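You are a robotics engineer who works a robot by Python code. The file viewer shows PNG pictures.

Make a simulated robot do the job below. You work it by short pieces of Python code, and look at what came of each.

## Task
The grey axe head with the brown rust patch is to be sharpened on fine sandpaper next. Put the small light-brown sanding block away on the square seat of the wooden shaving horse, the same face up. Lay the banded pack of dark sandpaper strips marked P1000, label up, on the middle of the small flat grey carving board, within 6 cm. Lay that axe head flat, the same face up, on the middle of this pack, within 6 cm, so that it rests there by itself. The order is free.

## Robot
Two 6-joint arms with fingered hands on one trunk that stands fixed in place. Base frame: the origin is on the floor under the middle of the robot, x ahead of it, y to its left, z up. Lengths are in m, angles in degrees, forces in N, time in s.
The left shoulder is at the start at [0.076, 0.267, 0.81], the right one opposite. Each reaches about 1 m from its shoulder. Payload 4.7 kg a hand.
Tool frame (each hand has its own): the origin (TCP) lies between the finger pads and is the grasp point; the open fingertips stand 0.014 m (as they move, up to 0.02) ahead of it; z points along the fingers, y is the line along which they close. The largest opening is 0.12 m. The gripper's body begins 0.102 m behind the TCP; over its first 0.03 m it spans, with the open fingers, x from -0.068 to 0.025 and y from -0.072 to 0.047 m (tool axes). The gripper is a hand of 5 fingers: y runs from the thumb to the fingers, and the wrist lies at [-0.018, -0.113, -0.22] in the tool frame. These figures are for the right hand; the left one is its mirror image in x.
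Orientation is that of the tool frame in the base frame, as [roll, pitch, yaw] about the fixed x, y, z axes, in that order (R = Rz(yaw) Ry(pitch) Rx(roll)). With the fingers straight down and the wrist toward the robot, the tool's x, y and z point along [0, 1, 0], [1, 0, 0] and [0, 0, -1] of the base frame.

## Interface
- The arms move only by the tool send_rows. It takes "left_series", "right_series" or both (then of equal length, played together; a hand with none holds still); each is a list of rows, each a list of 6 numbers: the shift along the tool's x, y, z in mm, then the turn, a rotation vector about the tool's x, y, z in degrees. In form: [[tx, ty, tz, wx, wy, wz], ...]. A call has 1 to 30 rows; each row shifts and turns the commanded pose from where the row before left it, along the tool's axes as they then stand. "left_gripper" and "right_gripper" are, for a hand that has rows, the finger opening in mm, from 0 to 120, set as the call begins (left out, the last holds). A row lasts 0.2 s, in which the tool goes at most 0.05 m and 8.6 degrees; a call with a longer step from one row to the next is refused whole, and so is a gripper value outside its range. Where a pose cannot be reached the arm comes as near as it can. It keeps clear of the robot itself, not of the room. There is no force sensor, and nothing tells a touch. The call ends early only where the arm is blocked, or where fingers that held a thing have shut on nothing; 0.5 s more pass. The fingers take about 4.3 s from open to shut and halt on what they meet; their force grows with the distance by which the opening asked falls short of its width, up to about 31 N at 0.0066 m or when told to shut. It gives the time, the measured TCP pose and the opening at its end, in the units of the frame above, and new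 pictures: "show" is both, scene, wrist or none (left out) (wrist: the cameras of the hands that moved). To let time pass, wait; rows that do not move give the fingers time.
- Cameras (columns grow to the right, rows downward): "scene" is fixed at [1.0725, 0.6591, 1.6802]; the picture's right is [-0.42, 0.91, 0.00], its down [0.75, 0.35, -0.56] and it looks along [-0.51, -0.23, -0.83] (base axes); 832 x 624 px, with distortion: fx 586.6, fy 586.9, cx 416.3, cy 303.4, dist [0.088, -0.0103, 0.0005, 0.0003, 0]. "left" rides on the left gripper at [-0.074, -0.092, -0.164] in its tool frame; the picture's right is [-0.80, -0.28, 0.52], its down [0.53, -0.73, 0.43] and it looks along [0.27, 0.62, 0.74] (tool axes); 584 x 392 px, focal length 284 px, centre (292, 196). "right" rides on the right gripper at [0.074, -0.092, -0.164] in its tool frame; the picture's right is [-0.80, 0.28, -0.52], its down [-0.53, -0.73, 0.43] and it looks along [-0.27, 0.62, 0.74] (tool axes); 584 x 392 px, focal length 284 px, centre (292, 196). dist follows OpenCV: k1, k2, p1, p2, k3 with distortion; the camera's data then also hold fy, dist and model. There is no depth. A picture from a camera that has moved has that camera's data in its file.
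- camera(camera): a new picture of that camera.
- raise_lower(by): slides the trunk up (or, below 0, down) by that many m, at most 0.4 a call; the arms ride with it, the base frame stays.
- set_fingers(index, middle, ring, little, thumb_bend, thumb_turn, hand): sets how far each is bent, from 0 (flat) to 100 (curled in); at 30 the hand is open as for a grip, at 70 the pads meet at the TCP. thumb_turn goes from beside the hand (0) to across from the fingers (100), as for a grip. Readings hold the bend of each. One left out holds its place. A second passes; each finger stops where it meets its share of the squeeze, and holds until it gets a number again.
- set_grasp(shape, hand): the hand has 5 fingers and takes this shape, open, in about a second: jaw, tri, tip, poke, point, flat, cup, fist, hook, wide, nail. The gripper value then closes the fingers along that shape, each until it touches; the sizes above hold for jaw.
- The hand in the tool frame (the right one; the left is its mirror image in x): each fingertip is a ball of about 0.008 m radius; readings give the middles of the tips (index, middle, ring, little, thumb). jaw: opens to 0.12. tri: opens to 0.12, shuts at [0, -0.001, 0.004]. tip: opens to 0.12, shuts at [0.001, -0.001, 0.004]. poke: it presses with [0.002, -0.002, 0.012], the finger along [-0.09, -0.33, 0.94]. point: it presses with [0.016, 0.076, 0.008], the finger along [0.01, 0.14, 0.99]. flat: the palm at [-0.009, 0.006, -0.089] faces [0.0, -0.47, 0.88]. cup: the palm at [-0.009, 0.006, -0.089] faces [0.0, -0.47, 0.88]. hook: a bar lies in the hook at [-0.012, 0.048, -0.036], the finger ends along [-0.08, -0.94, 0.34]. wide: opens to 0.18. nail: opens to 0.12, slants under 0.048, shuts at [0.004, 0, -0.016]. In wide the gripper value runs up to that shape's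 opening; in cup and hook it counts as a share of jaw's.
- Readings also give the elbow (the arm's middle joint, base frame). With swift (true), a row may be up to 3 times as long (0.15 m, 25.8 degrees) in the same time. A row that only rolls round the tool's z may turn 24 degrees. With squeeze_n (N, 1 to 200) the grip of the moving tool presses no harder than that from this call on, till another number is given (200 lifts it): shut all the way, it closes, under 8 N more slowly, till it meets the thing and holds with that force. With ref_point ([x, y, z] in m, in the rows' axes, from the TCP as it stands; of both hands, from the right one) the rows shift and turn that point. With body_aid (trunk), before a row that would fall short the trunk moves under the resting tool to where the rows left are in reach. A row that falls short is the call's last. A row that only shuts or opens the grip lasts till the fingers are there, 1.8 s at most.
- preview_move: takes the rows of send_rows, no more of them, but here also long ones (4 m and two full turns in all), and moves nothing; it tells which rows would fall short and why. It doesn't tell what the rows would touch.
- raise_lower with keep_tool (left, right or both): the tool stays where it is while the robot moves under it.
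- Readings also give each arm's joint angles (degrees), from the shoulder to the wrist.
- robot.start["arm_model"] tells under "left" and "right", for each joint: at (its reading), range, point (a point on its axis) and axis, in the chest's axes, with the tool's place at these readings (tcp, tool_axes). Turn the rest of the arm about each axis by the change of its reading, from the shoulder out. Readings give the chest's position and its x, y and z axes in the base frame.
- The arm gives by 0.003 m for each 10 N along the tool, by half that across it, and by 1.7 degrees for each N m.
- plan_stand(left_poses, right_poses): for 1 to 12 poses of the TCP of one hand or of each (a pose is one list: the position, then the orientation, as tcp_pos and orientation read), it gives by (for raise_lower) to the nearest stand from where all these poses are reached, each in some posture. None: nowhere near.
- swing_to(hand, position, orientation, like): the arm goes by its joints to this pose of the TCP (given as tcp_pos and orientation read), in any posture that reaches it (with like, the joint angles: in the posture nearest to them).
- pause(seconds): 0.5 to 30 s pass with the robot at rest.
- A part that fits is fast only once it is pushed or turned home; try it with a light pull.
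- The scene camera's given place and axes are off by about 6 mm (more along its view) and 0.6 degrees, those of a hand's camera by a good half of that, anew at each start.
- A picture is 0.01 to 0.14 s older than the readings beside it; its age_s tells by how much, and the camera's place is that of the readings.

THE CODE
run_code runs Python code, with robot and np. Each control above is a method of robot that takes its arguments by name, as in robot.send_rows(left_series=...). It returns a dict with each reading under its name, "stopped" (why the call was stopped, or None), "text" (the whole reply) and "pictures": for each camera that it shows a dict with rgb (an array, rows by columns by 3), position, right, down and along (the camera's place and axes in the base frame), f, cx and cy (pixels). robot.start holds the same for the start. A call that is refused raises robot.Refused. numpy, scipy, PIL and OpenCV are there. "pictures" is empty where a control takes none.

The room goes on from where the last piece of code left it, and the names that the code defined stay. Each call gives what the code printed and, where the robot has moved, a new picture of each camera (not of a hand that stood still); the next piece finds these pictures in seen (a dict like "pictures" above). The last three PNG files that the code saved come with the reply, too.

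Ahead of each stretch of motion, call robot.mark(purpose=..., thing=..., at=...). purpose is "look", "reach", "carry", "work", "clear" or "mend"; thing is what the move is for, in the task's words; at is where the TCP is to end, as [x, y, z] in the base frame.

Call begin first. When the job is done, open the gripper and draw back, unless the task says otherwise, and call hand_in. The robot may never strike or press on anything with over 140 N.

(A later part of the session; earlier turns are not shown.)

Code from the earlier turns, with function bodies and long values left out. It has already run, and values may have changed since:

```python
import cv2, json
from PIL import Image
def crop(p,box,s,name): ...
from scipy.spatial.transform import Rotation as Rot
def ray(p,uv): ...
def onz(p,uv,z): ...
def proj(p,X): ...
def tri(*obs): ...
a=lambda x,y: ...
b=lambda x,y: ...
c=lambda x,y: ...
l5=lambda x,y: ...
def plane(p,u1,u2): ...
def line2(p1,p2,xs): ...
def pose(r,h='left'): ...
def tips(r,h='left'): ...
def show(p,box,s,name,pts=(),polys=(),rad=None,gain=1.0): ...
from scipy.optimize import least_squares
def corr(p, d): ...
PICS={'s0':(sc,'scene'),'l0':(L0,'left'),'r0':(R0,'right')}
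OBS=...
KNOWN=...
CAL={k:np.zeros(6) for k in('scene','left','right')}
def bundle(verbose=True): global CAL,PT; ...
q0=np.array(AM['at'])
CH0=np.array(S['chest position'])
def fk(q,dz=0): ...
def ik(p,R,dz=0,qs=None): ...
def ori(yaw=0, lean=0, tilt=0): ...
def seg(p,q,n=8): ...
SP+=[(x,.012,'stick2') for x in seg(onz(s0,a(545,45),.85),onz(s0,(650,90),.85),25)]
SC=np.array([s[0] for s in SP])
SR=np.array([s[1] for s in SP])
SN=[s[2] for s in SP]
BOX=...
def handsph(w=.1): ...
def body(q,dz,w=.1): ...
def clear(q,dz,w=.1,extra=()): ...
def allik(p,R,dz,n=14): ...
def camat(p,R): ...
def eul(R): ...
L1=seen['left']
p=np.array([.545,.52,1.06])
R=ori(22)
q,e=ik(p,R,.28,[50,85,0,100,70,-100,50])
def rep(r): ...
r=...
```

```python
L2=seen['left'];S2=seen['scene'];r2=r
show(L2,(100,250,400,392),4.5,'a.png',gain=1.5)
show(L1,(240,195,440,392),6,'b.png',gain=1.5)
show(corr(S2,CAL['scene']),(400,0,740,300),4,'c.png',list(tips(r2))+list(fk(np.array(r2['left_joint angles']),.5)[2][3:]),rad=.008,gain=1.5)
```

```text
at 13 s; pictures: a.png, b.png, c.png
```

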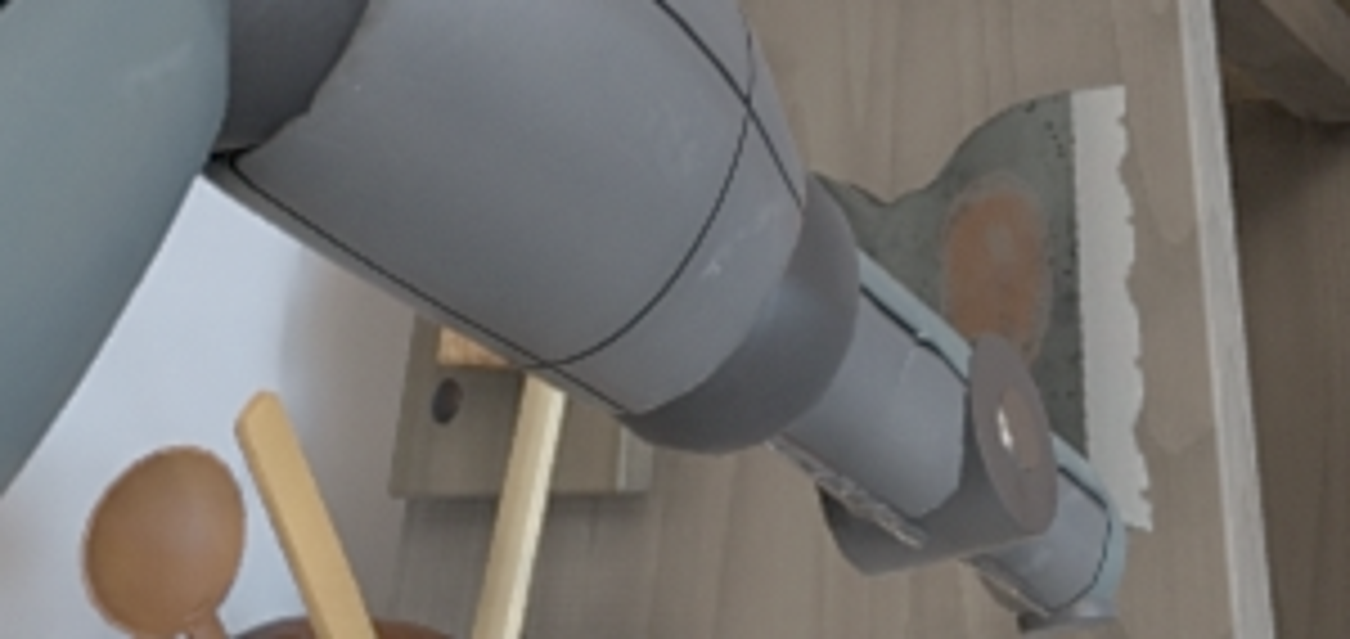

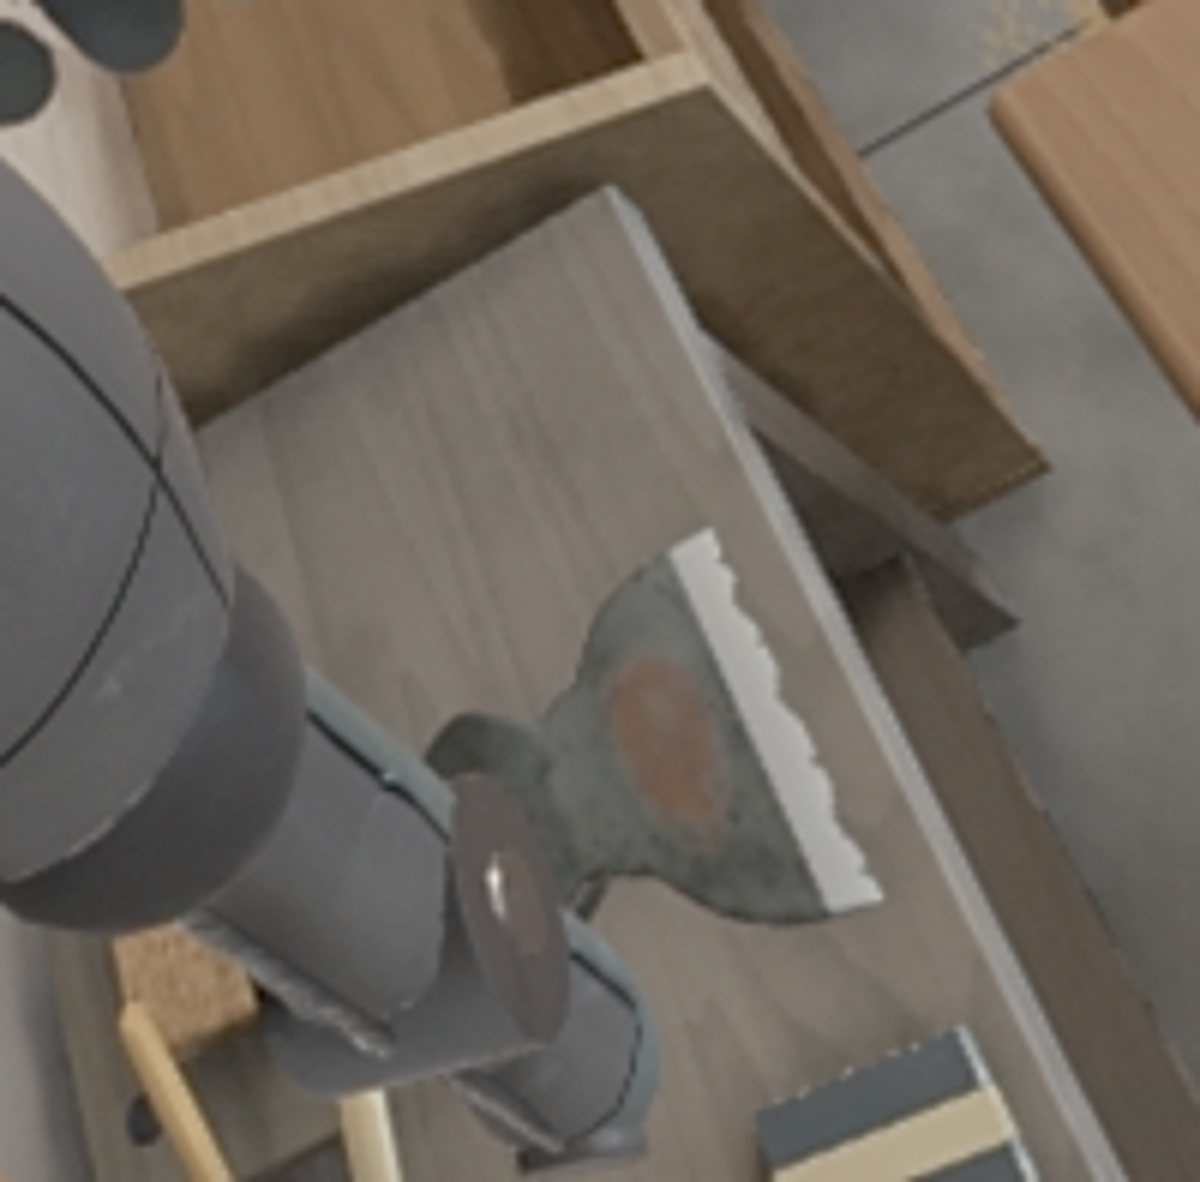

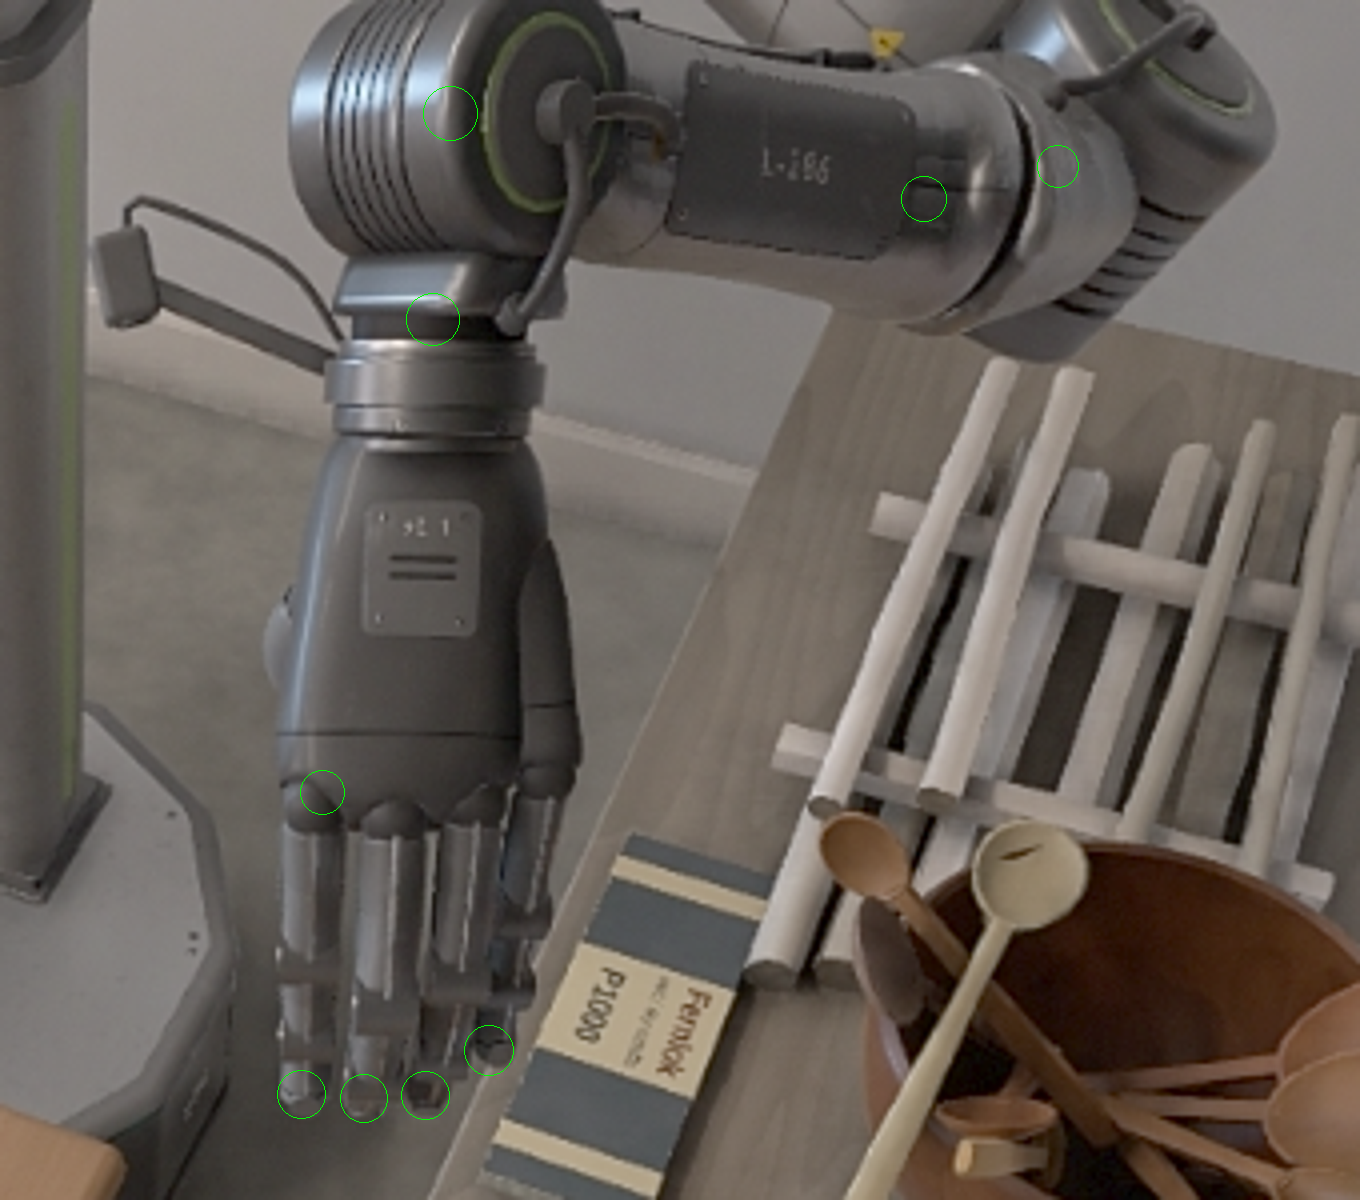

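```python
PICS['l1']=(L1,'left');PICS['l2']=(L2,'left')
def cr(x0,y0,s): return lambda x,y:(x0+x/s-.5,y0+y/s-.5)
u2=cr(100,250,4.5);u1=cr(240,195,6);sa=cr(480,300,9);sb=cr(590,190,7)
OBS['axe_c1']=[('s0',sa(79,690)),('l0',l5(843,96)),('l1',u1(712,528)),('l2',u2(1124,86))]
OBS['axe_bev1']=[('s0',sa(180,684)),('l0',l5(792,123)),('l1',u1(667,551)),('l2',u2(1072,92))]
OBS['axe_c2']=[('s0',sa(318,128)),('l1',u1(885,901)),('l2',u2(1153,531))]
OBS['axe_bev2']=[('s0',sa(401,149)),('l1',u1(828,911))]
OBS['rustspot']=[('s0',sa(400,495)),('l1',u1(657,703)),('l2',u2(1001,240))]
OBS['hole']=[('s0',a(877,792)),('l2',u2(447,401)),('l1',u1(143,1120))]
OBS['brd_nl'].append(('l2',u2(616,493)))
OBS['brd_nr']=[('s0',a(957,748)),('l2',u2(389,496))]
OBS['blk_nr'].append(('l2',u2(439,364)))
OBS['orange']=[('s0',sb(357,697)),('l2',u2(256,412)),('l1',u1(133,1015))]
OBS['bench_c']=[('s0',(440,451.5)),('l1',u1(607,186)),('l2',(357,184.5))]
OBS['pack_fl']=[('s0',a(204,410)),('l1',u1(953,1031))]
OBS['pack_fr']=[('s0',a(362,462)),('l1',u1(757,1110))]
OBS['box']+=[('l1',u1(690,52)),('l2',(386.5,158))]
OBS['seat2']+=[('l1',u1(993,97)),('l2',(458,190))]
sc4=cr(400,0,4);t2=tips(r2)
KNOWN+=[('s0',sc4(301,1093),t2[0],1.),('s0',sc4(364,1098),t2[1],1.)]
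P=bundle();s0,l0,l1,l2=[P[k] for k in('s0','l0','l1','l2')]
print('E',tri((s0,sb(825,883)),(l2,u2(163,540))),'D?',tri((s0,sb(415,620)),(l2,u2(163,540))))
print('E tip',tri((s0,sb(780,992)),(l2,u2(165,450))))
print('rim',tri((s0,sb(600,790)),(l2,u2(335,620))))
print('chest side top',line2(plane(s0,(401,451),(602,510)),plane(l2,(388,165),(290,171)),[.75,.76,.77,.78]))
for u in[(401,451),(602,510),(659,537)]:
    o,d=ray(s0,u);print(o+d*(.768-o[0])/d[0])
```

```text
{'scene': array([ 0.0013,  0.0002, -0.0048,  0.0002,  0.0062,  0.0023]), 'left': array([ 0.0009, -0.0007,  0.0015, -0.0007,  0.0012,  0.0037]), 'right': array([ 0.0004, -0.0005,  0.0014,  0.0009,  0.001 ,  0.0004])}
axe_c1 [0.6067 0.5869 0.7823] [0.4, 0.4, 0.3, 0.2]
axe_bev1 [0.6032 0.6038 0.7916] [0.2, 0.3, 0.2, 0.4]
spoon_end [0.5061 0.7278 0.9088] [0.8, 0.5]
seat1 [0.7324 0.1754 0.7209] [0.1, 0.1, 0.1]
seat2 [0.7339 0.4062 0.7218] [0.5, 1.0, 0.5, 1.2]
seat3 [0.445  0.4046 0.724 ] [1.5, 0.6]
box [0.7905 0.5029 0.7884] [1.6, 1.6, 1.1, 1.3]
blk_nr [0.5129 0.8667 0.8302] [0.2, 0.4, 0.4]
blk_fr [0.623  0.8676 0.83  ] [0.2, 0.2]
brd_nl [0.4711 0.7895 0.8021] [1.0, 0.5, 0.4]
brd_fr [0.6611 0.9264 0.8021] [0.3, 0.4]
axe_c2 [0.4683 0.5863 0.783 ] [0.3, 0.5, 0.3]
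axe_bev2 [0.4709 0.6036 0.7903] [0.3, 0.3]
rustspot [0.5529 0.6286 0.8009] [0.1, 0.2, 0.2]
hole [0.4996 0.8891 0.8024] [0.1, 0.3, 0.3]
brd_nr [0.4643 0.9149 0.8011] [0.2, 0.2]
orange [0.4913 0.7518 0.9885] [0.1, 0.4, 0.4]
bench_c [0.7612 0.5634 0.7789] [0.1, 0.6, 0.3]
pack_fl [0.4258 0.581  0.7936] [0.3, 0.3]
pack_fr [0.4259 0.654  0.7959] [0.6, 0.6]
E (array([0.4553, 0.8576, 0.9361]), [0.0002, 0.0002]) D? (array([0.466 , 0.7597, 0.9952]), [0.0057, 0.0057])
E tip (array([0.4837, 0.8558, 0.9399]), [0.0054, 0.0054])
rim (array([0.4317, 0.8138, 0.9052]), [0.0057, 0.0057])
chest side top [[ 0.75   11.2438  5.3095]
 [ 0.76    8.2502  4.0459]
 [ 0.77    5.2566  2.7823]
 [ 0.78    2.263   1.5187]]
[0.768  0.497  0.7212]
[0.768  0.8026 0.8532]
[0.768  0.8787 0.8491]
at 13 s; pictures: none, as the robot has not moved
```

```python
from scipy.interpolate import PchipInterpolator
SP=[s for s in SP if s[2] not in('E','rim','bowl')]+[(np.array([.457,.857,.936]),.03,'E')]
SP+=[(np.array([.322+.105*np.cos(t),.81+.108*np.sin(t),.895]),.008,'rim') for t in np.linspace(0,6.28,60)]
SP+=[(np.array([.322+.09*np.cos(t),.81+.09*np.sin(t),.845]),.015,'bowl') for t in np.linspace(0,6.28,40)]
def upd():
    global SC,SR,SN
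    SC=np.array([s[0] for s in SP]);SR=np.array([s[1] for s in SP]);SN=[s[2] for s in SP]
upd()
BOX['chest2']=([.77,.6,0],[1.4,.92,.85]);BOX['chest3']=([.77,.7,0],[1.4,.92,.89])
def body(q,dz,w=.1):
    p,R,pts=fk(q,dz)
    B=[(p+R@np.array(c_),r,n) for c_,r,n in handsph(w)]
    B+=[(x,.048,'fore') for x in seg(pts[4],pts[5],8)]+[(x,.05,'elbow') for x in seg(pts[3],pts[4],3)]
    ax=np.cross(pts[3]-pts[1],pts[5]-pts[3]);ax/=np.linalg.norm(ax)
    B+=[(pts[3]+k*ax,.052,'elbow') for k in(-.06,.06)]
    return B
def mkpath(W,step=.028,astep=6.):
    # W: rows of x,y,z,yaw,lean,tilt[,speed share]
    W=np.array([list(w)+[1.]*(7-len(w)) for w in W],float)
    d=[max(np.linalg.norm(W[i+1,:3]-W[i,:3])/step,np.linalg.norm(W[i+1,3:6]-W[i,3:6])/astep)/W[i+1,6] for i in range(len(W)-1)]
    t=np.r_[0,np.cumsum(d)];f=PchipInterpolator(t,W[:,:6])
    n=int(np.ceil(t[-1]))+2
    v=np.minimum(1,np.minimum(np.arange(n)+1,n-np.arange(n))/3.)
    return f(np.cumsum(v)/v.sum()*t[-1])
def torows(r,path):
    p,R=pose(r);rows=[]
    for w in path:
        R2=ori(*w[3:6]);rows.append(np.r_[R.T@(w[:3]-p)*1000,Rot.from_matrix(R.T@R2).as_rotvec(degrees=True)].tolist());p,R=w[:3],R2
    return rows
def cur(r):
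    p,R=pose(r)
    s=least_squares(lambda x:Rot.from_matrix(ori(*x).T@R).as_rotvec(),[45,0,0]);return list(p)+list(s.x)
def check(r,path,w=.1,held=(),every=3):
    q=np.array(r['left_joint angles']);dz=r['chest position'][2]-CH0[2]
    for i,x in enumerate(path):
        R=ori(*x[3:6]);q,e=ik(x[:3],R,dz,q)
        if i%every==0 or i==len(path)-1 or e>1e-3:
            print(i,x.round(3),q.round(0),round(e,4),clear(q,dz,w,[(x[:3]+R@np.array(h[0]),h[1],'held') for h in held])[:2])
    rows=np.array(torows(r,path));print('n',len(rows),'max',np.linalg.norm(rows[:,:3],axis=1).max(),np.linalg.norm(rows[:,3:],axis=1).max())
def rect(cx,cy,lx,ly,z,yaw=0):
    c_,s_=np.cos(np.radians(yaw)),np.sin(np.radians(yaw))
    return [[cx+c_*x-s_*y,cy+s_*x+c_*y,z] for x,y in[(-lx/2,-ly/2),(lx/2,-ly/2),(lx/2,ly/2),(-lx/2,ly/2)]]
show(s0,(590,340,730,500),7,'a.png',polys=[rect(.5695,.836,.113,.065,.83),rect(.5695,.836,.113,.065,.802),rect(.567,.858,.198,.127,.802,3.3)],gain=1.4)
path=mkpath([cur(r),[.60,.63,.965,68,4,2],[.61,.75,.895,88,5,2],[.587,.835,.868,90,5,2,.7]])
check(r,path)
print(robot.preview_move(left_series=torows(r,path))['text'])
```

```text
0 [ 0.549  0.523  1.055 23.996  0.32   0.04 ] [ 15.  65.   0. 122.  44. -94.  52.] 0.0 [(0.127, 'elbow', 'A'), (0.166, 'fore', 'A')]
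3 [ 0.572  0.552  1.025 41.237  1.923  1.059] [  18.   54.    0.  117.   28. -105.   56.] 0.0 [(0.099, 'elbow', 'A'), (0.128, 'fore', 'A')]
6 [ 0.592  0.596  0.99  58.173  3.334  1.829] [  21.   48.    0.  106.   14. -109.   60.] 0.0 [(0.096, 'elbow', 'A'), (0.1, 'fing', 'orange')]
9 [ 0.603  0.65   0.951 72.8    4.272  2.   ] [  24.   46.    0.   92.    7. -106.   66.] 0.0 [(0.066, 'fing', 'orange'), (0.076, 'palm', 'orange')]
12 [ 0.609  0.724  0.907 85.859  4.927  2.   ] [ 27.  46.   0.  72.   4. -99.  71.] 0.0 [(0.048, 'palm', 'orange'), (0.068, 'fing', 'pale')]
15 [ 0.606  0.785  0.881 89.176  5.     2.   ] [ 30.  48.   0.  58.   4. -89.  71.] 0.0 [(0.045, 'palm', 'orange'), (0.055, 'palm', 'shelf')]
18 [ 0.59   0.83   0.869 89.989  5.     2.   ] [ 31.  50.   0.  49.   6. -82.  70.] 0.0 [(0.033, 'palm', 'shelf'), (0.034, 'palm', 'orange')]
19 [ 0.587  0.835  0.868 90.     5.     2.   ] [ 31.  50.   0.  49.   6. -81.  69.] 0.0 [(0.031, 'palm', 'shelf'), (0.034, 'palm', 'orange')]
n 20 max 29.827499170676006 6.546348627134221
every row is in reach
left fingertips at the last pose, as now bent (base frame): [[0.591, 0.903, 0.867], [0.571, 0.903, 0.868], [0.551, 0.904, 0.875], [0.535, 0.901, 0.898], [0.584, 0.766, 0.864]]
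at 13 s; pictures: scene, a.png
```

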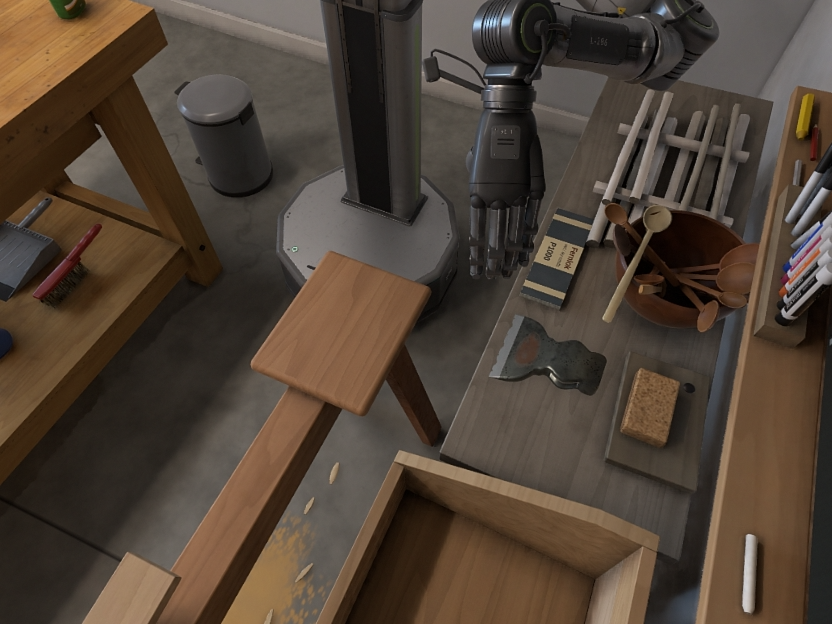

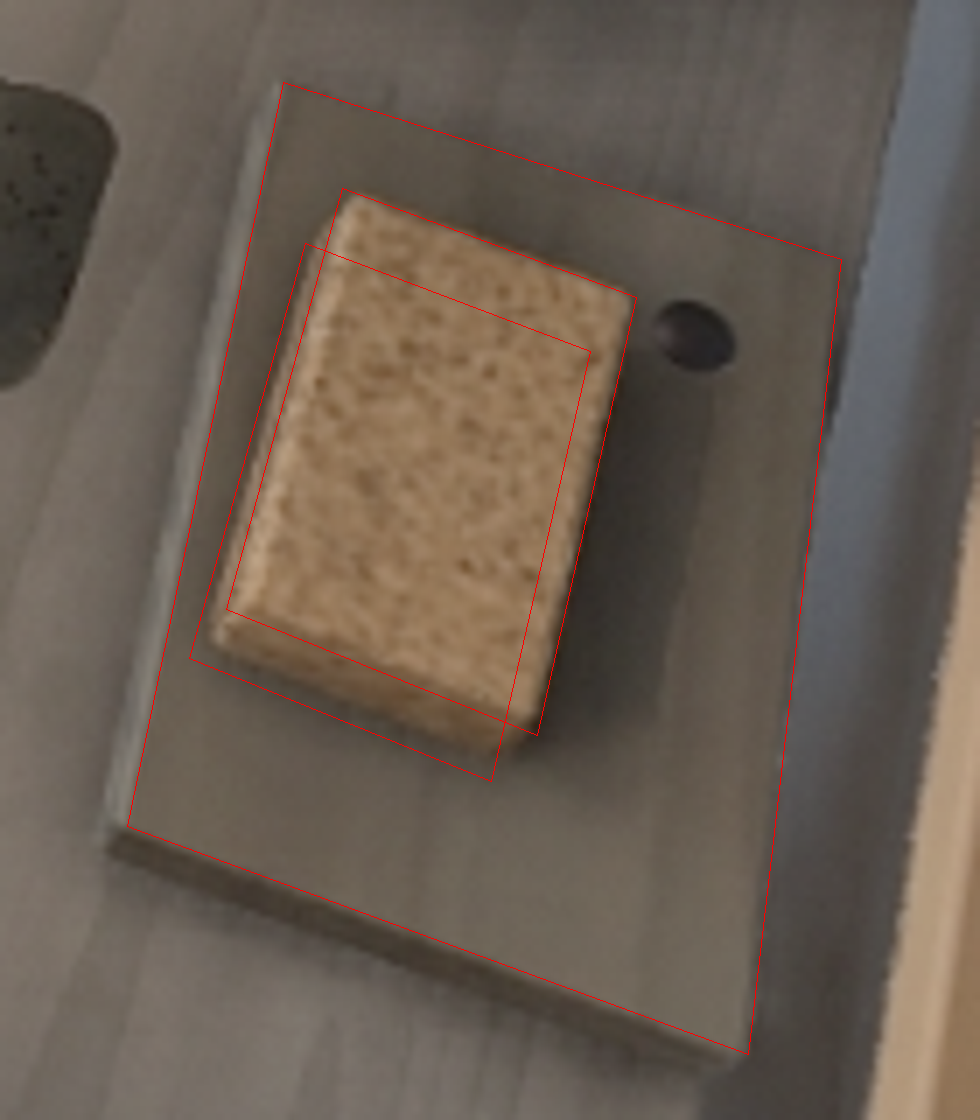

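```python
def go(path,**k):
    global r
    r=robot.send_rows(left_series=torows(r,path),**k);rep(r);print(' cur',np.round(cur(r),4));return r
robot.mark(purpose='reach',thing='small light-brown sanding block',at=[.585,.836,.826])
path=mkpath([cur(r),[.60,.63,.965,68,4,2],[.61,.75,.895,88,5,2],[.587,.835,.865,90,5,2,.7]])
go(path,left_gripper=92)
```

```text
t 17.1 stopped None | tcp [0.5851, 0.8355, 0.8658] [178.3, -4.8, -179.7] w 0.092 
 q [29.0, 50.7, 0.0, 52.1, 7.1, -82.8, 70.3] elbow [0.2812, 0.5774, 1.0985] chest [0.0062, 0.0032, 1.308] 
 bend [40.0, 39.0, 39.0, 40.0, 39.0, 99.0] 
 tips [[-0.0071, 0.054, 0.0045], [0.0132, 0.0534, 0.0051], [0.0336, 0.055, -0.0002], [0.0512, 0.0561, -0.0172], [-0.0003, -0.055, 0.0042]]
 cur [ 0.5851  0.8355  0.8658 90.3     4.8     1.7   ]
at 17 s; pictures: scene, left
```

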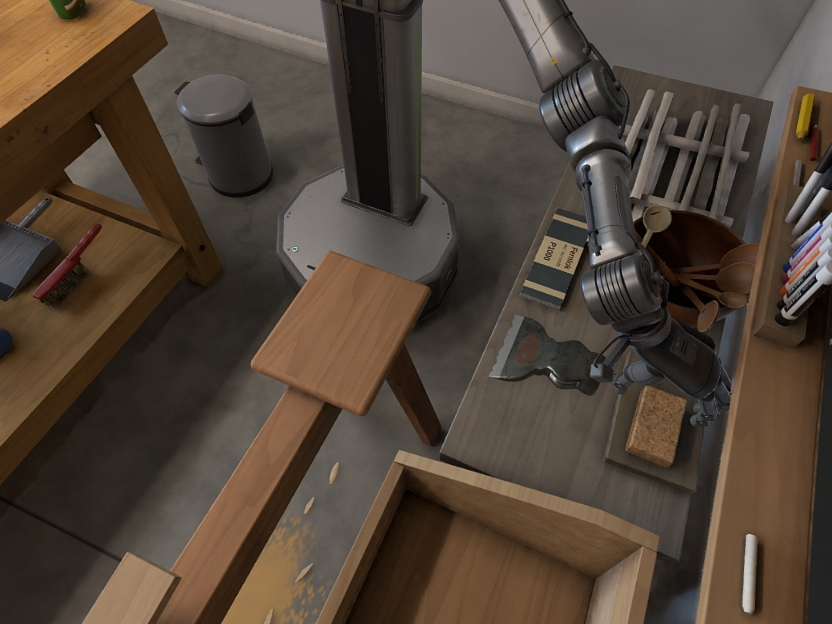

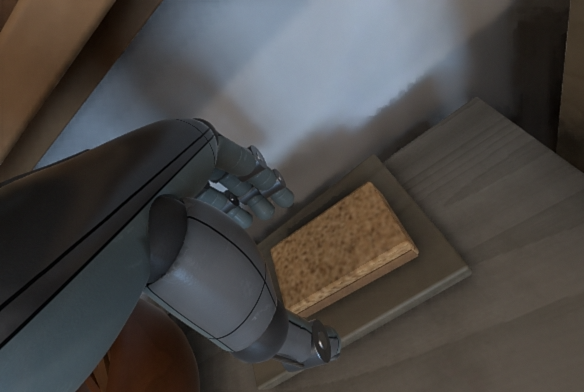

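```python
L3=seen['left'];S3=seen['scene'];r3=r
l3=corr(L3,CAL['left']);s3=corr(S3,CAL['scene'])
show(l3,(220,80,500,392),4,'a.png',tips(r),rad=.008,polys=[rect(.5695,.836,.113,.065,.83),rect(.567,.858,.198,.127,.802,3.3)],gain=1.4)
show(s3,(590,340,740,500),7,'b.png',tips(r),rad=.008,polys=[rect(.5695,.836,.113,.065,.83),rect(.567,.858,.198,.127,.802,3.3)],gain=1.4)
def diff(A,B,name):
    d=np.abs(cv2.GaussianBlur(A['rgb'],(3,3),0).astype(float)-cv2.GaussianBlur(B['rgb'],(3,3),0)).max(2)
    Image.fromarray(np.clip(d*5,0,255).astype(np.uint8)).save(name)
diff(S2,S3,'c.png')
```

```text
at 17 s; pictures: a.png, b.png, c.png
```

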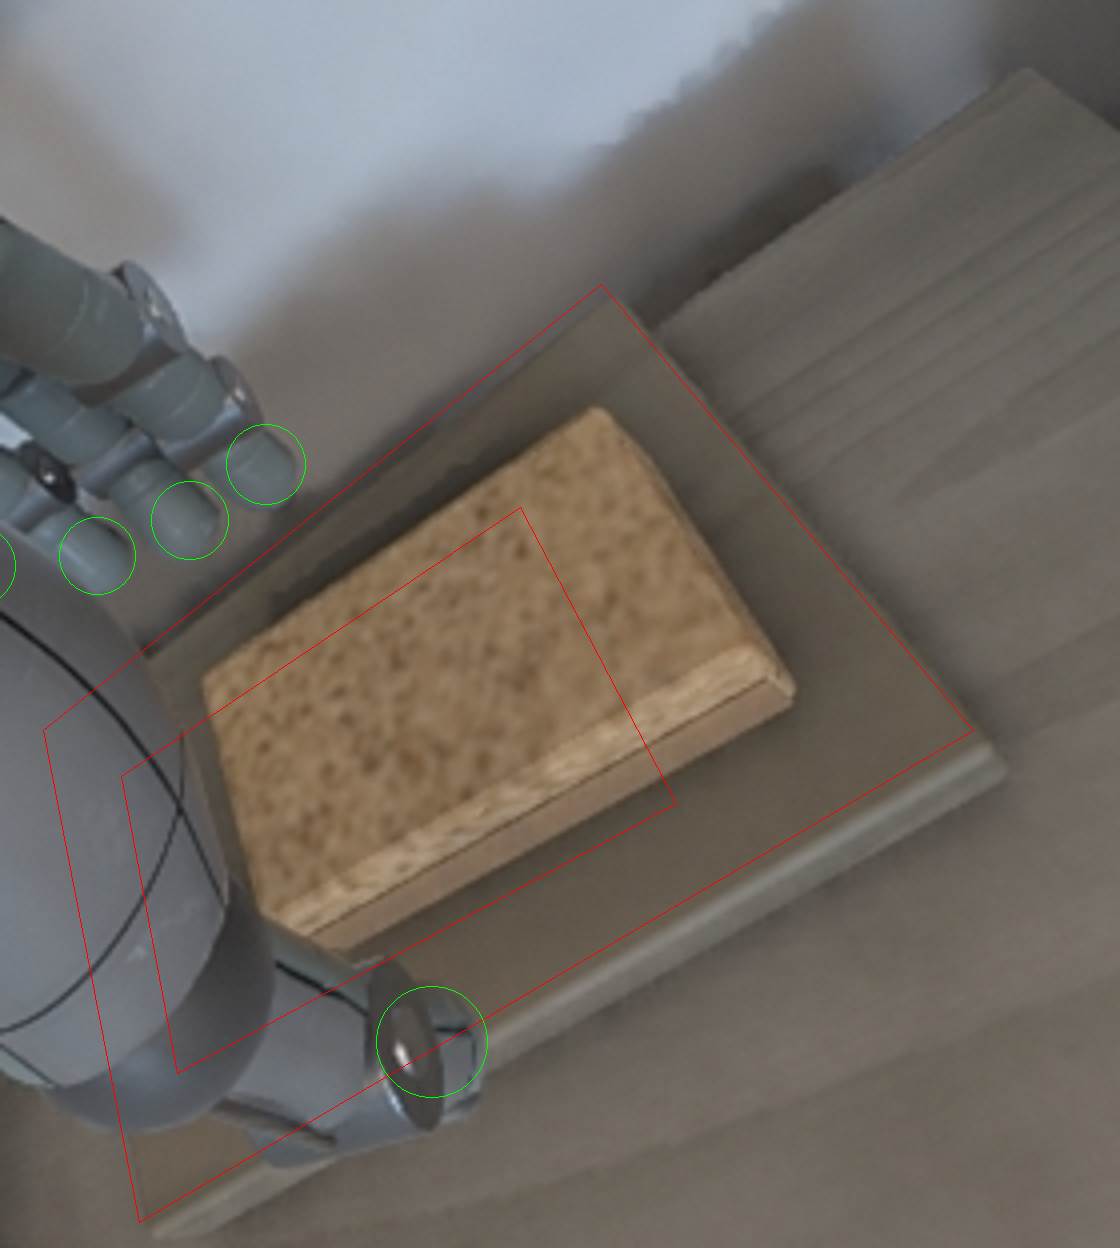

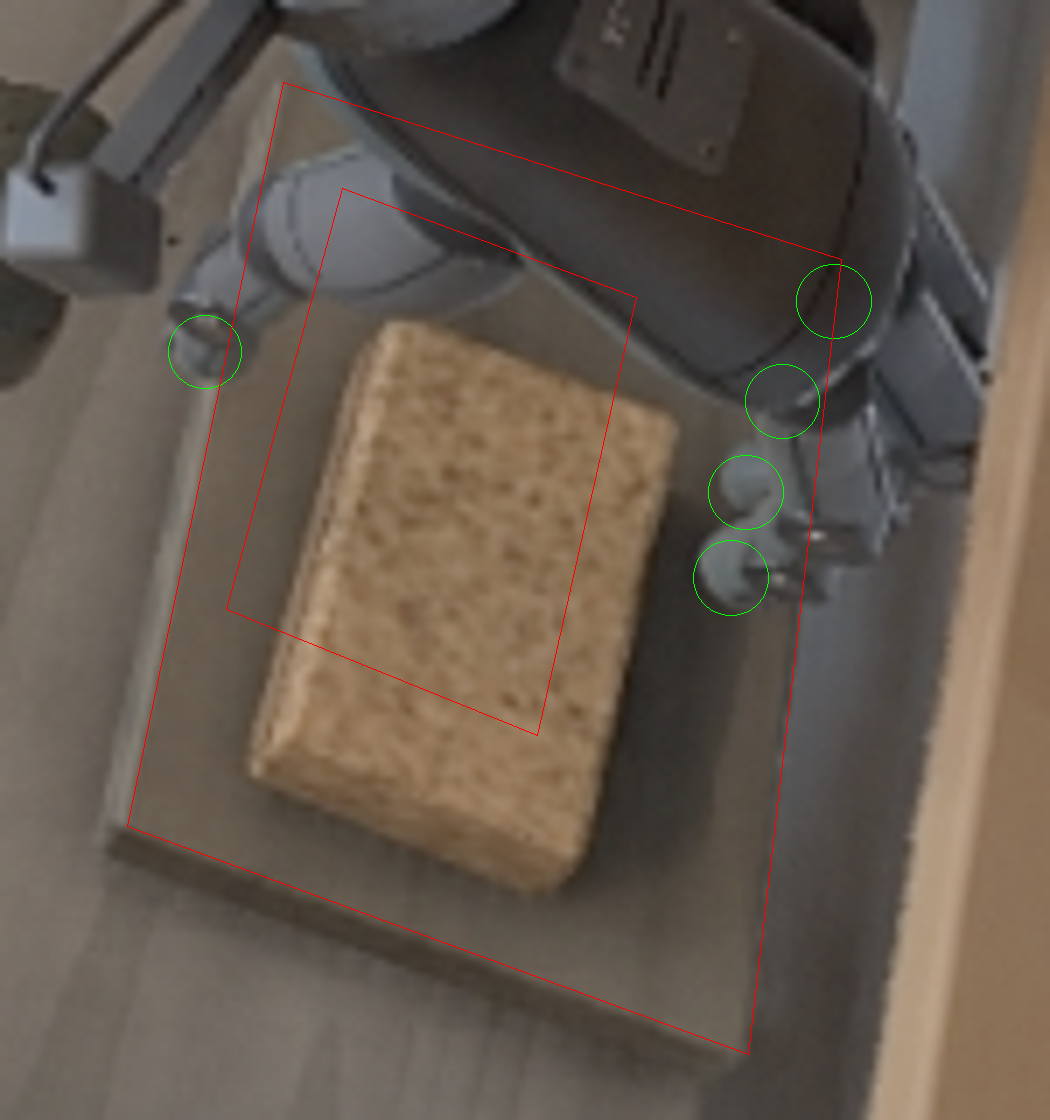

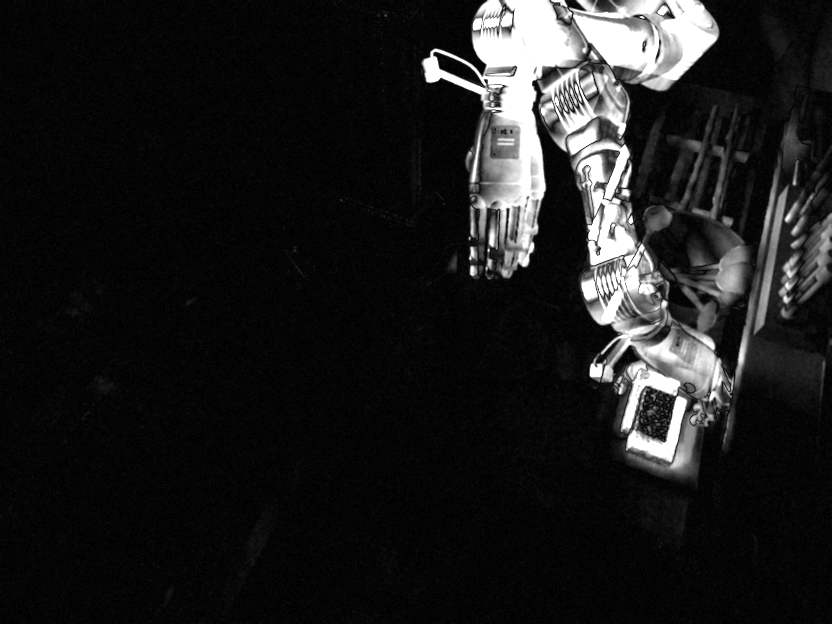

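```python
PICS['l3']=(L3,'left');u3=cr(220,80,4);s7=cr(590,340,7)
OBS['brd_fr'].append(('l3',u3(615,296)))
OBS['brd_fl']=[('s0',s7(122,826)),('l3',u3(982,740))]
OBS['brd_fl_bot']=[('s0',s7(104,850)),('l3',u3(1007,772))]
OBS['bench_c2']=[('s0',(678.5,559.5)),('l3',u3(1028,68))]
OBS['b2_nr']=[('s0',s7(679,421)),('l3',u3(202,680))]
OBS['b2_fr']=[('s0',s7(580,858)),('l3',u3(598,406))]
OBS['b2_nl']=[('s0',s7(402,319)),('l3',u3(264,915))]
OBS['b2_fl']=[('s0',s7(290,742)),('l3',u3(750,643))]
OBS['b2_flb']=[('s0',s7(250,772)),('l3',u3(794,700))]
P=bundle();s0,l3=P['s0'],P['l3']
```

```text
{'scene': array([ 0.0021,  0.0004, -0.0041,  0.0002,  0.005 ,  0.0038]), 'left': array([ 0.0001, -0.0007,  0.0024, -0.0001,  0.0026,  0.002 ]), 'right': array([ 0.0004, -0.0007,  0.0016,  0.0012,  0.0011,  0.0006])}
axe_c1 [0.6072 0.5865 0.7823] [0.4, 0.3, 0.3, 0.3]
axe_bev1 [0.6038 0.6034 0.7916] [0.2, 0.3, 0.2, 0.4]
spoon_end [0.5067 0.7273 0.9081] [0.9, 0.5]
seat1 [0.7327 0.1753 0.722 ] [0.2, 0.1, 0.2]
seat2 [0.7343 0.4058 0.7224] [0.5, 1.1, 0.6, 1.3]
seat3 [0.4457 0.4043 0.7244] [1.5, 0.6]
box [0.7908 0.5027 0.7887] [1.5, 1.7, 1.1, 1.3]
blk_nr [0.5135 0.866  0.8293] [0.2, 0.3, 0.3]
blk_fr [0.6234 0.867  0.829 ] [0.1, 0.1]
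brd_nl [0.4718 0.7889 0.8014] [0.9, 0.5, 0.4]
brd_fr [0.6621 0.9252 0.8002] [1.0, 0.2, 0.7]
axe_c2 [0.469  0.5858 0.783 ] [0.3, 0.5, 0.3]
axe_bev2 [0.4716 0.6031 0.7901] [0.3, 0.3]
rustspot [0.5535 0.6281 0.8009] [0.1, 0.2, 0.2]
hole [0.5003 0.8884 0.8015] [0.1, 0.4, 0.3]
brd_nr [0.465  0.9143 0.8001] [0.1, 0.2]
orange [0.4919 0.7515 0.9878] [0.1, 0.4, 0.5]
bench_c [0.7616 0.563  0.7792] [0.2, 0.6, 0.4]
pack_fl [0.4266 0.5806 0.7934] [0.2, 0.2]
pack_fr [0.4267 0.6535 0.7956] [0.6, 0.6]
brd_fl [0.6691 0.8    0.7995] [0.9, 0.3]
brd_fl_bot [0.6691 0.7983 0.7823] [0.7, 0.2]
bench_c2 [0.7614 0.9253 0.7793] [0.2, 0.1]
b2_nr [0.5373 0.8829 0.8245] [0.1, 0.1]
b2_fr [0.6484 0.8811 0.8273] [0.0, 0.0]
b2_nl [0.5453 0.821  0.8356] [0.1, 0.1]
b2_fl [0.6488 0.8226 0.8277] [0.5, 0.2]
b2_flb [0.647  0.8203 0.8015] [0.2, 0.1]
at 17 s; pictures: none, as the robot has not moved
```

```python
path=mkpath([cur(r),[.604,.8505,.852,90,2,1],[.606,.851,.819,90,1,1]],step=.014)
check(r,path,.092,every=2)
pv=robot.preview_move(left_series=torows(r,path))['text'];print(pv)
if pv.startswith('every row'):
    robot.mark(purpose='reach',thing='small light-brown sanding block',at=[.606,.851,.819])
    go(path)
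    r=robot.send_rows(left_series=[[0]*6],left_gripper=50,squeeze_n=12);rep(r)
```

```text
0 [ 0.589  0.839  0.865 90.236  4.269  1.551] [ 31.  50.   0.  47.   6. -80.  69.] 0.0 [(0.034, 'palm', 'shelf'), (0.036, 'palm', 'orange')]
2 [ 0.603  0.85   0.854 90.007  2.194  1.016] [ 35.  50.   0.  39.   6. -73.  69.] 0.0 [(0.039, 'palm', 'shelf'), (0.045, 'fore', 'D')]
4 [ 0.606  0.851  0.833 90.     1.173  1.   ] [ 36.  48.   0.  34.   5. -68.  70.] 0.0 [(0.035, 'fore', 'D'), (0.037, 'fore', 'orange')]
6 [ 0.606  0.851  0.819 90.     1.     1.   ] [ 37.  48.   0.  30.   4. -65.  70.] 0.0 [(0.03, 'fore', 'D'), (0.031, 'fore', 'orange')]
n 7 max 11.962976106068568 1.1299187140893252
every row is in reach
left fingertips at the last pose, as now bent (base frame): [[0.612, 0.905, 0.816], [0.592, 0.905, 0.816], [0.573, 0.906, 0.821], [0.555, 0.906, 0.839], [0.605, 0.796, 0.814]]
t 19.8 stopped None | tcp [0.6072, 0.8523, 0.8199] [178.6, -1.3, -179.8] w 0.092 
 q [34.4, 48.0, 0.0, 35.5, 4.8, -68.3, 70.7] elbow [0.3177, 0.5582, 1.1054] chest [0.0064, 0.0031, 1.308] 
 bend [40.0, 39.0, 39.0, 40.0, 39.0, 99.0] 
 tips [[-0.0071, 0.054, 0.0045], [0.0132, 0.0534, 0.0051], [0.0336, 0.055, -0.0002], [0.0512, 0.0561, -0.0172], [-0.0003, -0.055, 0.0042]]
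 cur [ 0.6072  0.8523  0.8199 90.2     1.3     1.4   ]
t 21.3 stopped None | tcp [0.6073, 0.8524, 0.8198] [178.9, -1.5, -179.9] w 0.0557 
 q [34.4, 48.0, 0.0, 35.4, 4.8, -68.3, 70.6] elbow [0.3177, 0.5582, 1.1054] chest [0.0064, 0.0032, 1.308] 
 bend [52.0, 52.0, 53.0, 55.0, 51.0, 100.0] 
 tips [[-0.0071, 0.0349, 0.0047], [0.0125, 0.0361, 0.0037], [0.0329, 0.035, 0.0], [0.0501, 0.0341, -0.0148], [-0.0008, -0.0394, 0.004]]
at 21 s; pictures: scene, left
```

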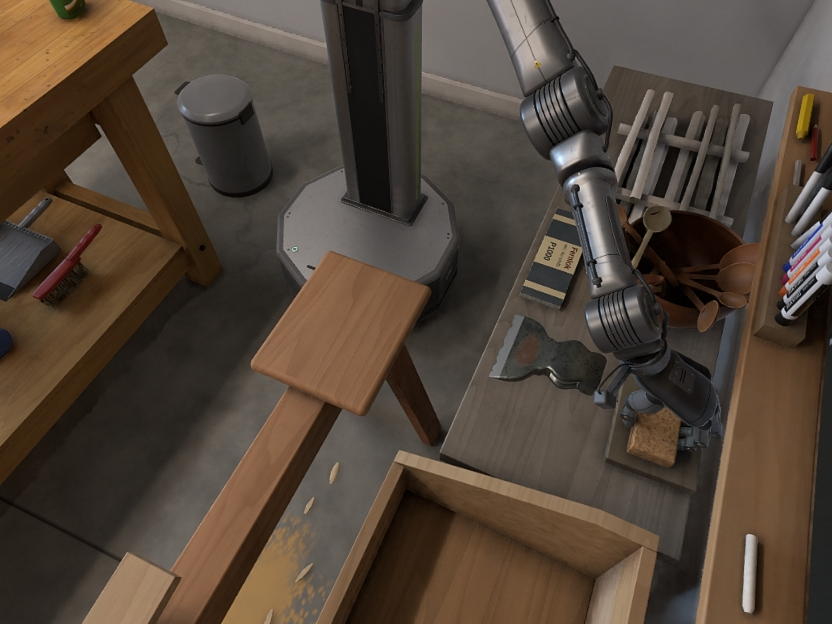

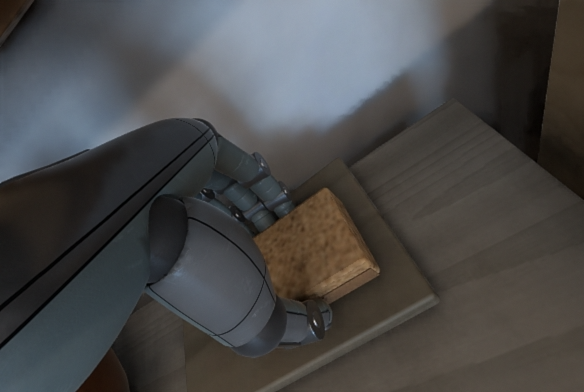

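```python
L4=seen['left'];S4=seen['scene'];r4=r
for yw in (45,60):
    path=mkpath([cur(r),[.609,.845,.855,90,1.5,1.1,.45],[.615,.74,.878,85,1.5,1.1],[.612,.52,.865,yw+12,1.5,1.1],[.6,.36,.81,yw+1,1.5,1.1],[.598,.3,.772,yw,1.5,1.1,.8]],step=.032)
    check(r,path,.056,every=4)
    print(robot.preview_move(left_series=torows(r,path))['text'])
```

```text
0 [ 0.607  0.852  0.825 90.098  1.5    1.1  ] [ 37.  48.   0.  30.   4. -66.  69.] 0.0 [(0.035, 'fore', 'D'), (0.036, 'fore', 'orange')]
4 [ 0.612  0.811  0.869 88.688  1.5    1.1  ] [ 31.  49.   0.  52.   7. -81.  71.] 0.0 [(0.043, 'palm', 'orange'), (0.044, 'palm', 'shelf')]
8 [ 0.615  0.674  0.877 78.021  1.5    1.1  ] [ 23.  43.   0.  81.   4. -96.  71.] 0.0 [(0.05, 'fing', 'pale'), (0.056, 'palm', 'pale')]
12 [ 0.613  0.547  0.868 59.756  1.5    1.1  ] [ 18.  33.   0.  98.  -1. -98.  59.] 0.0 [(0.105, 'elbow', 'A'), (0.12, 'fing', 'pale')]
16 [ 0.605  0.421  0.838 49.061  1.5    1.1  ] [ 16.  17.   0. 105. -14. -97.  48.] 0.0 [(0.14, 'fing', 'chest'), (0.166, 'palm', 'chest')]
20 [ 0.598  0.32   0.786 45.162  1.5    1.1  ] [ 13.   1.   0. 102. -28. -89.  43.] 0.0 [(0.186, 'fing', 'chest'), (0.201, 'palm', 'chest')]
22 [ 0.598  0.3    0.772 45.     1.5    1.1  ] [ 12.  -2.   0. 100. -30. -86.  43.] 0.0 [(0.198, 'fing', 'chest'), (0.211, 'palm', 'chest')]
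n 23 max 39.095729231787104 4.854276454705186
every row is in reach
left fingertips at the last pose, as now bent (base frame): [[0.626, 0.319, 0.766], [0.611, 0.333, 0.768], [0.597, 0.347, 0.772], [0.584, 0.357, 0.787], [0.568, 0.271, 0.765]]
0 [ 0.607  0.852  0.825 90.098  1.5    1.1  ] [ 37.  48.   0.  30.   4. -66.  69.] 0.0 [(0.035, 'fore', 'D'), (0.036, 'fore', 'orange')]
4 [ 0.612  0.811  0.869 88.535  1.5    1.1  ] [ 31.  49.   0.  52.   7. -81.  71.] 0.0 [(0.043, 'palm', 'orange'), (0.044, 'palm', 'shelf')]
8 [ 0.615  0.674  0.877 81.384  1.5    1.1  ] [ 23.  42.   0.  80.   3. -97.  73.] 0.0 [(0.046, 'fing', 'pale'), (0.054, 'palm', 'pale')]
12 [ 0.613  0.547  0.868 73.689  1.5    1.1  ] [  21.   30.    0.   94.   -7. -105.   68.] 0.0 [(0.11, 'elbow', 'A'), (0.115, 'fing', 'pale')]
16 [ 0.605  0.421  0.838 64.447  1.5    1.1  ] [  19.   14.    0.  101.  -22. -104.   58.] 0.0 [(0.146, 'fing', 'chest'), (0.169, 'palm', 'chest')]
20 [ 0.598  0.32   0.786 60.162  1.5    1.1  ] [ 16.  -1.   0.  98. -35. -95.  55.] 0.0 [(0.185, 'fing', 'chest'), (0.2, 'palm', 'chest')]
22 [ 0.598  0.3    0.772 60.     1.5    1.1  ] [ 15.  -4.   0.  96. -38. -93.  56.] 0.0 [(0.198, 'fing', 'chest'), (0.21, 'palm', 'chest')]
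n 23 max 39.0957292317871 2.5333743712276435
every row is in reach
left fingertips at the last pose, as now bent (base frame): [[0.619, 0.326, 0.766], [0.602, 0.335, 0.768], [0.584, 0.345, 0.772], [0.569, 0.352, 0.787], [0.577, 0.264, 0.765]]
at 21 s; pictures: scene
```

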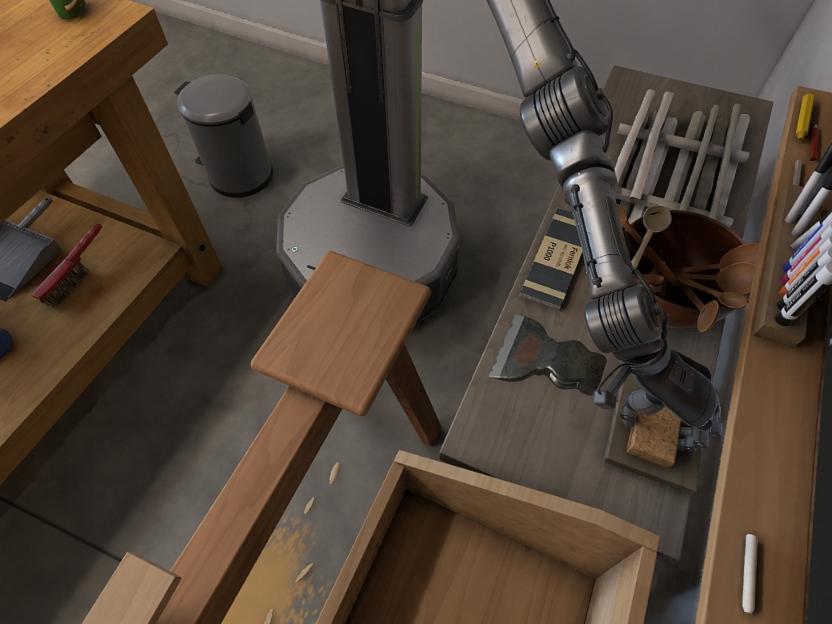

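```python
yw=65
path=mkpath([cur(r),[.609,.845,.855,90,1.5,1.1,.45],[.617,.74,.878,85,1.5,1.1],[.612,.52,.865,yw+8,1.5,1.1],[.6,.36,.81,yw+1,1.5,1.1],[.6,.295,.772,yw,1.5,1.1,.8]],step=.032)
robot.mark(purpose='carry',thing='small light-brown sanding block',at=[.6,.295,.744])
go(path,left_gripper=44,squeeze_n=14)
```

```text
t 27.2 stopped None | tcp [0.5967, 0.293, 0.7712] [178.9, -1.1, 154.8] w 0.0551 
 q [16.0, -5.5, 0.0, 95.4, -40.7, -94.8, 60.7] elbow [0.2143, 0.2195, 0.909] chest [0.0054, 0.0017, 1.3085] 
 bend [52.0, 52.0, 53.0, 56.0, 52.0, 100.0] 
 tips [[-0.0074, 0.0352, 0.005], [0.0125, 0.0361, 0.0037], [0.0329, 0.035, 0.0], [0.0502, 0.0325, -0.0147], [-0.0008, -0.0394, 0.004]]
 cur [ 0.5967  0.293   0.7712 64.8     1.1     1.1   ]
at 27 s; pictures: scene, left
```

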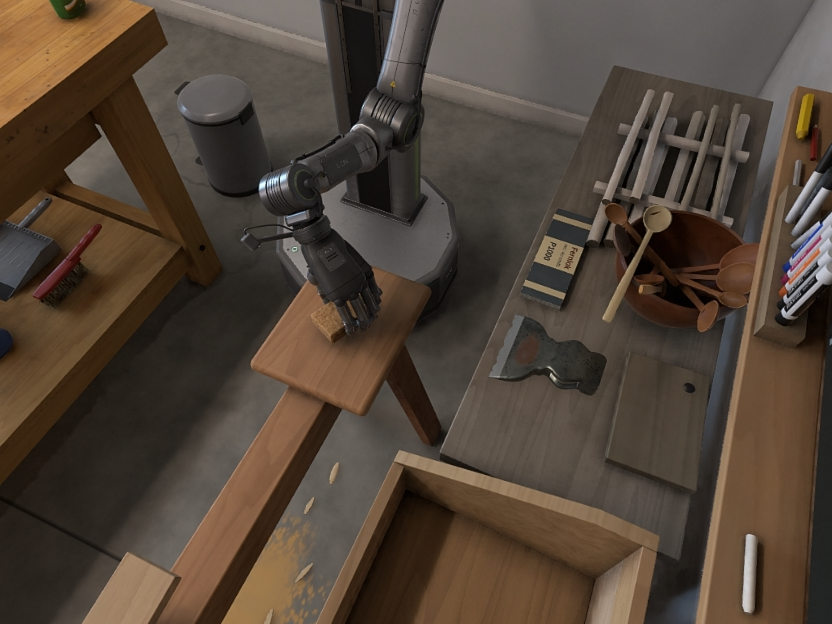

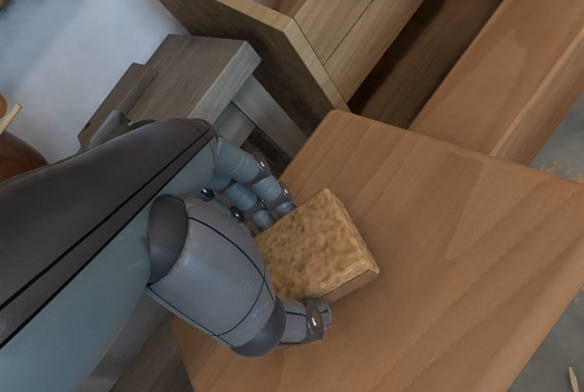

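```python
L5=seen['left'];S5=seen['scene'];r5=r
l5c=corr(L5,CAL['left']);s5=corr(S5,CAL['scene'])
def ortho(p,xr,yr,z,res=.001):
    xs=np.arange(xr[0],xr[1],res);ys=np.arange(yr[0],yr[1],res)
    X,Y=np.meshgrid(xs,ys,indexing='ij');Z=z(X,Y) if callable(z) else np.full(X.shape,z)
    u=proj(p,np.stack([X.ravel(),Y.ravel(),Z.ravel()],1)).astype(np.float32)
    return cv2.remap(p['rgb'],u[:,0].reshape(X.shape),u[:,1].reshape(X.shape),cv2.INTER_CUBIC)
def hp(im):
    g=im.astype(np.float32).mean(2);return cv2.GaussianBlur(g,(0,0),1.3)-cv2.GaussianBlur(g,(0,0),6)
for nm,o in(('scene',s0),('l0',P['l0']),('l1',P['l1'])):
    out=[]
    for z in np.arange(.712,.738,.002):
        A=hp(ortho(l5c,(.62,.71),(.19,.26),z));B=hp(ortho(o,(.62,.71),(.19,.26),z))
        A2=hp(ortho(l5c,(.66,.72),(.26,.38),z));B2=hp(ortho(o,(.66,.72),(.26,.38),z))
        out.append((round(z,3),round(float(np.corrcoef(A.ravel(),B.ravel())[0,1]),2),round(float(np.corrcoef(A2.ravel(),B2.ravel())[0,1]),2)))
    print(nm,[tuple(map(float,x)) for x in out])
print([(round(float(z),3),round(float(np.corrcoef(hp(ortho(s0,(.47,.71),(.22,.38),z)).ravel(),hp(ortho(P['l0'],(.47,.71),(.22,.38),z)).ravel())[0,1]),2)) for z in np.arange(.712,.738,.002)])
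show(l5c,(0,20,380,220),3.5,'a.png',polys=[rect(.59,.29,.29,.232,.723),rect(.567,.858,.198,.127,.80,3.3),rect(.5,.744,.523,.362,.779)],gain=1.5)
```

```text
scene [(0.712, 0.15, 0.05), (0.714, -0.06, 0.13), (0.716, -0.25, 0.05), (0.718, -0.38, -0.07), (0.72, -0.43, -0.11), (0.722, -0.41, -0.24), (0.724, -0.26, -0.34), (0.726, 0.03, -0.3), (0.728, 0.45, 0.1), (0.73, 0.82, 0.77), (0.732, 0.82, 0.74), (0.734, 0.52, 0.07), (0.736, 0.15, -0.28), (0.738, -0.14, -0.31)]
l0 [(0.712, -0.37, 0.1), (0.714, -0.44, 0.01), (0.716, -0.45, -0.1), (0.718, -0.41, -0.2), (0.72, -0.3, -0.29), (0.722, -0.12, -0.38), (0.724, 0.16, -0.34), (0.726, 0.51, -0.0), (0.728, 0.82, 0.58), (0.73, 0.9, 0.86), (0.732, 0.67, 0.49), (0.734, 0.31, -0.09), (0.736, 0.0, -0.37), (0.738, -0.2, -0.37)]
l1 [(0.712, -0.45, 0.02), (0.714, -0.42, -0.1), (0.716, -0.36, -0.18), (0.718, -0.25, -0.25), (0.72, -0.09, -0.32), (0.722, 0.13, -0.37), (0.724, 0.4, -0.25), (0.726, 0.66, 0.13), (0.728, 0.85, 0.65), (0.73, 0.9, 0.87), (0.732, 0.76, 0.56), (0.734, 0.53, 0.01), (0.736, 0.29, -0.32), (0.738, 0.06, -0.37)]
[(0.712, 0.11), (0.714, 0.12), (0.716, 0.14), (0.718, 0.16), (0.72, 0.19), (0.722, 0.21), (0.724, 0.23), (0.726, 0.25), (0.728, 0.28), (0.73, 0.3), (0.732, 0.31), (0.734, 0.3), (0.736, 0.29), (0.738, 0.29)]
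at 27 s; pictures: a.png
```

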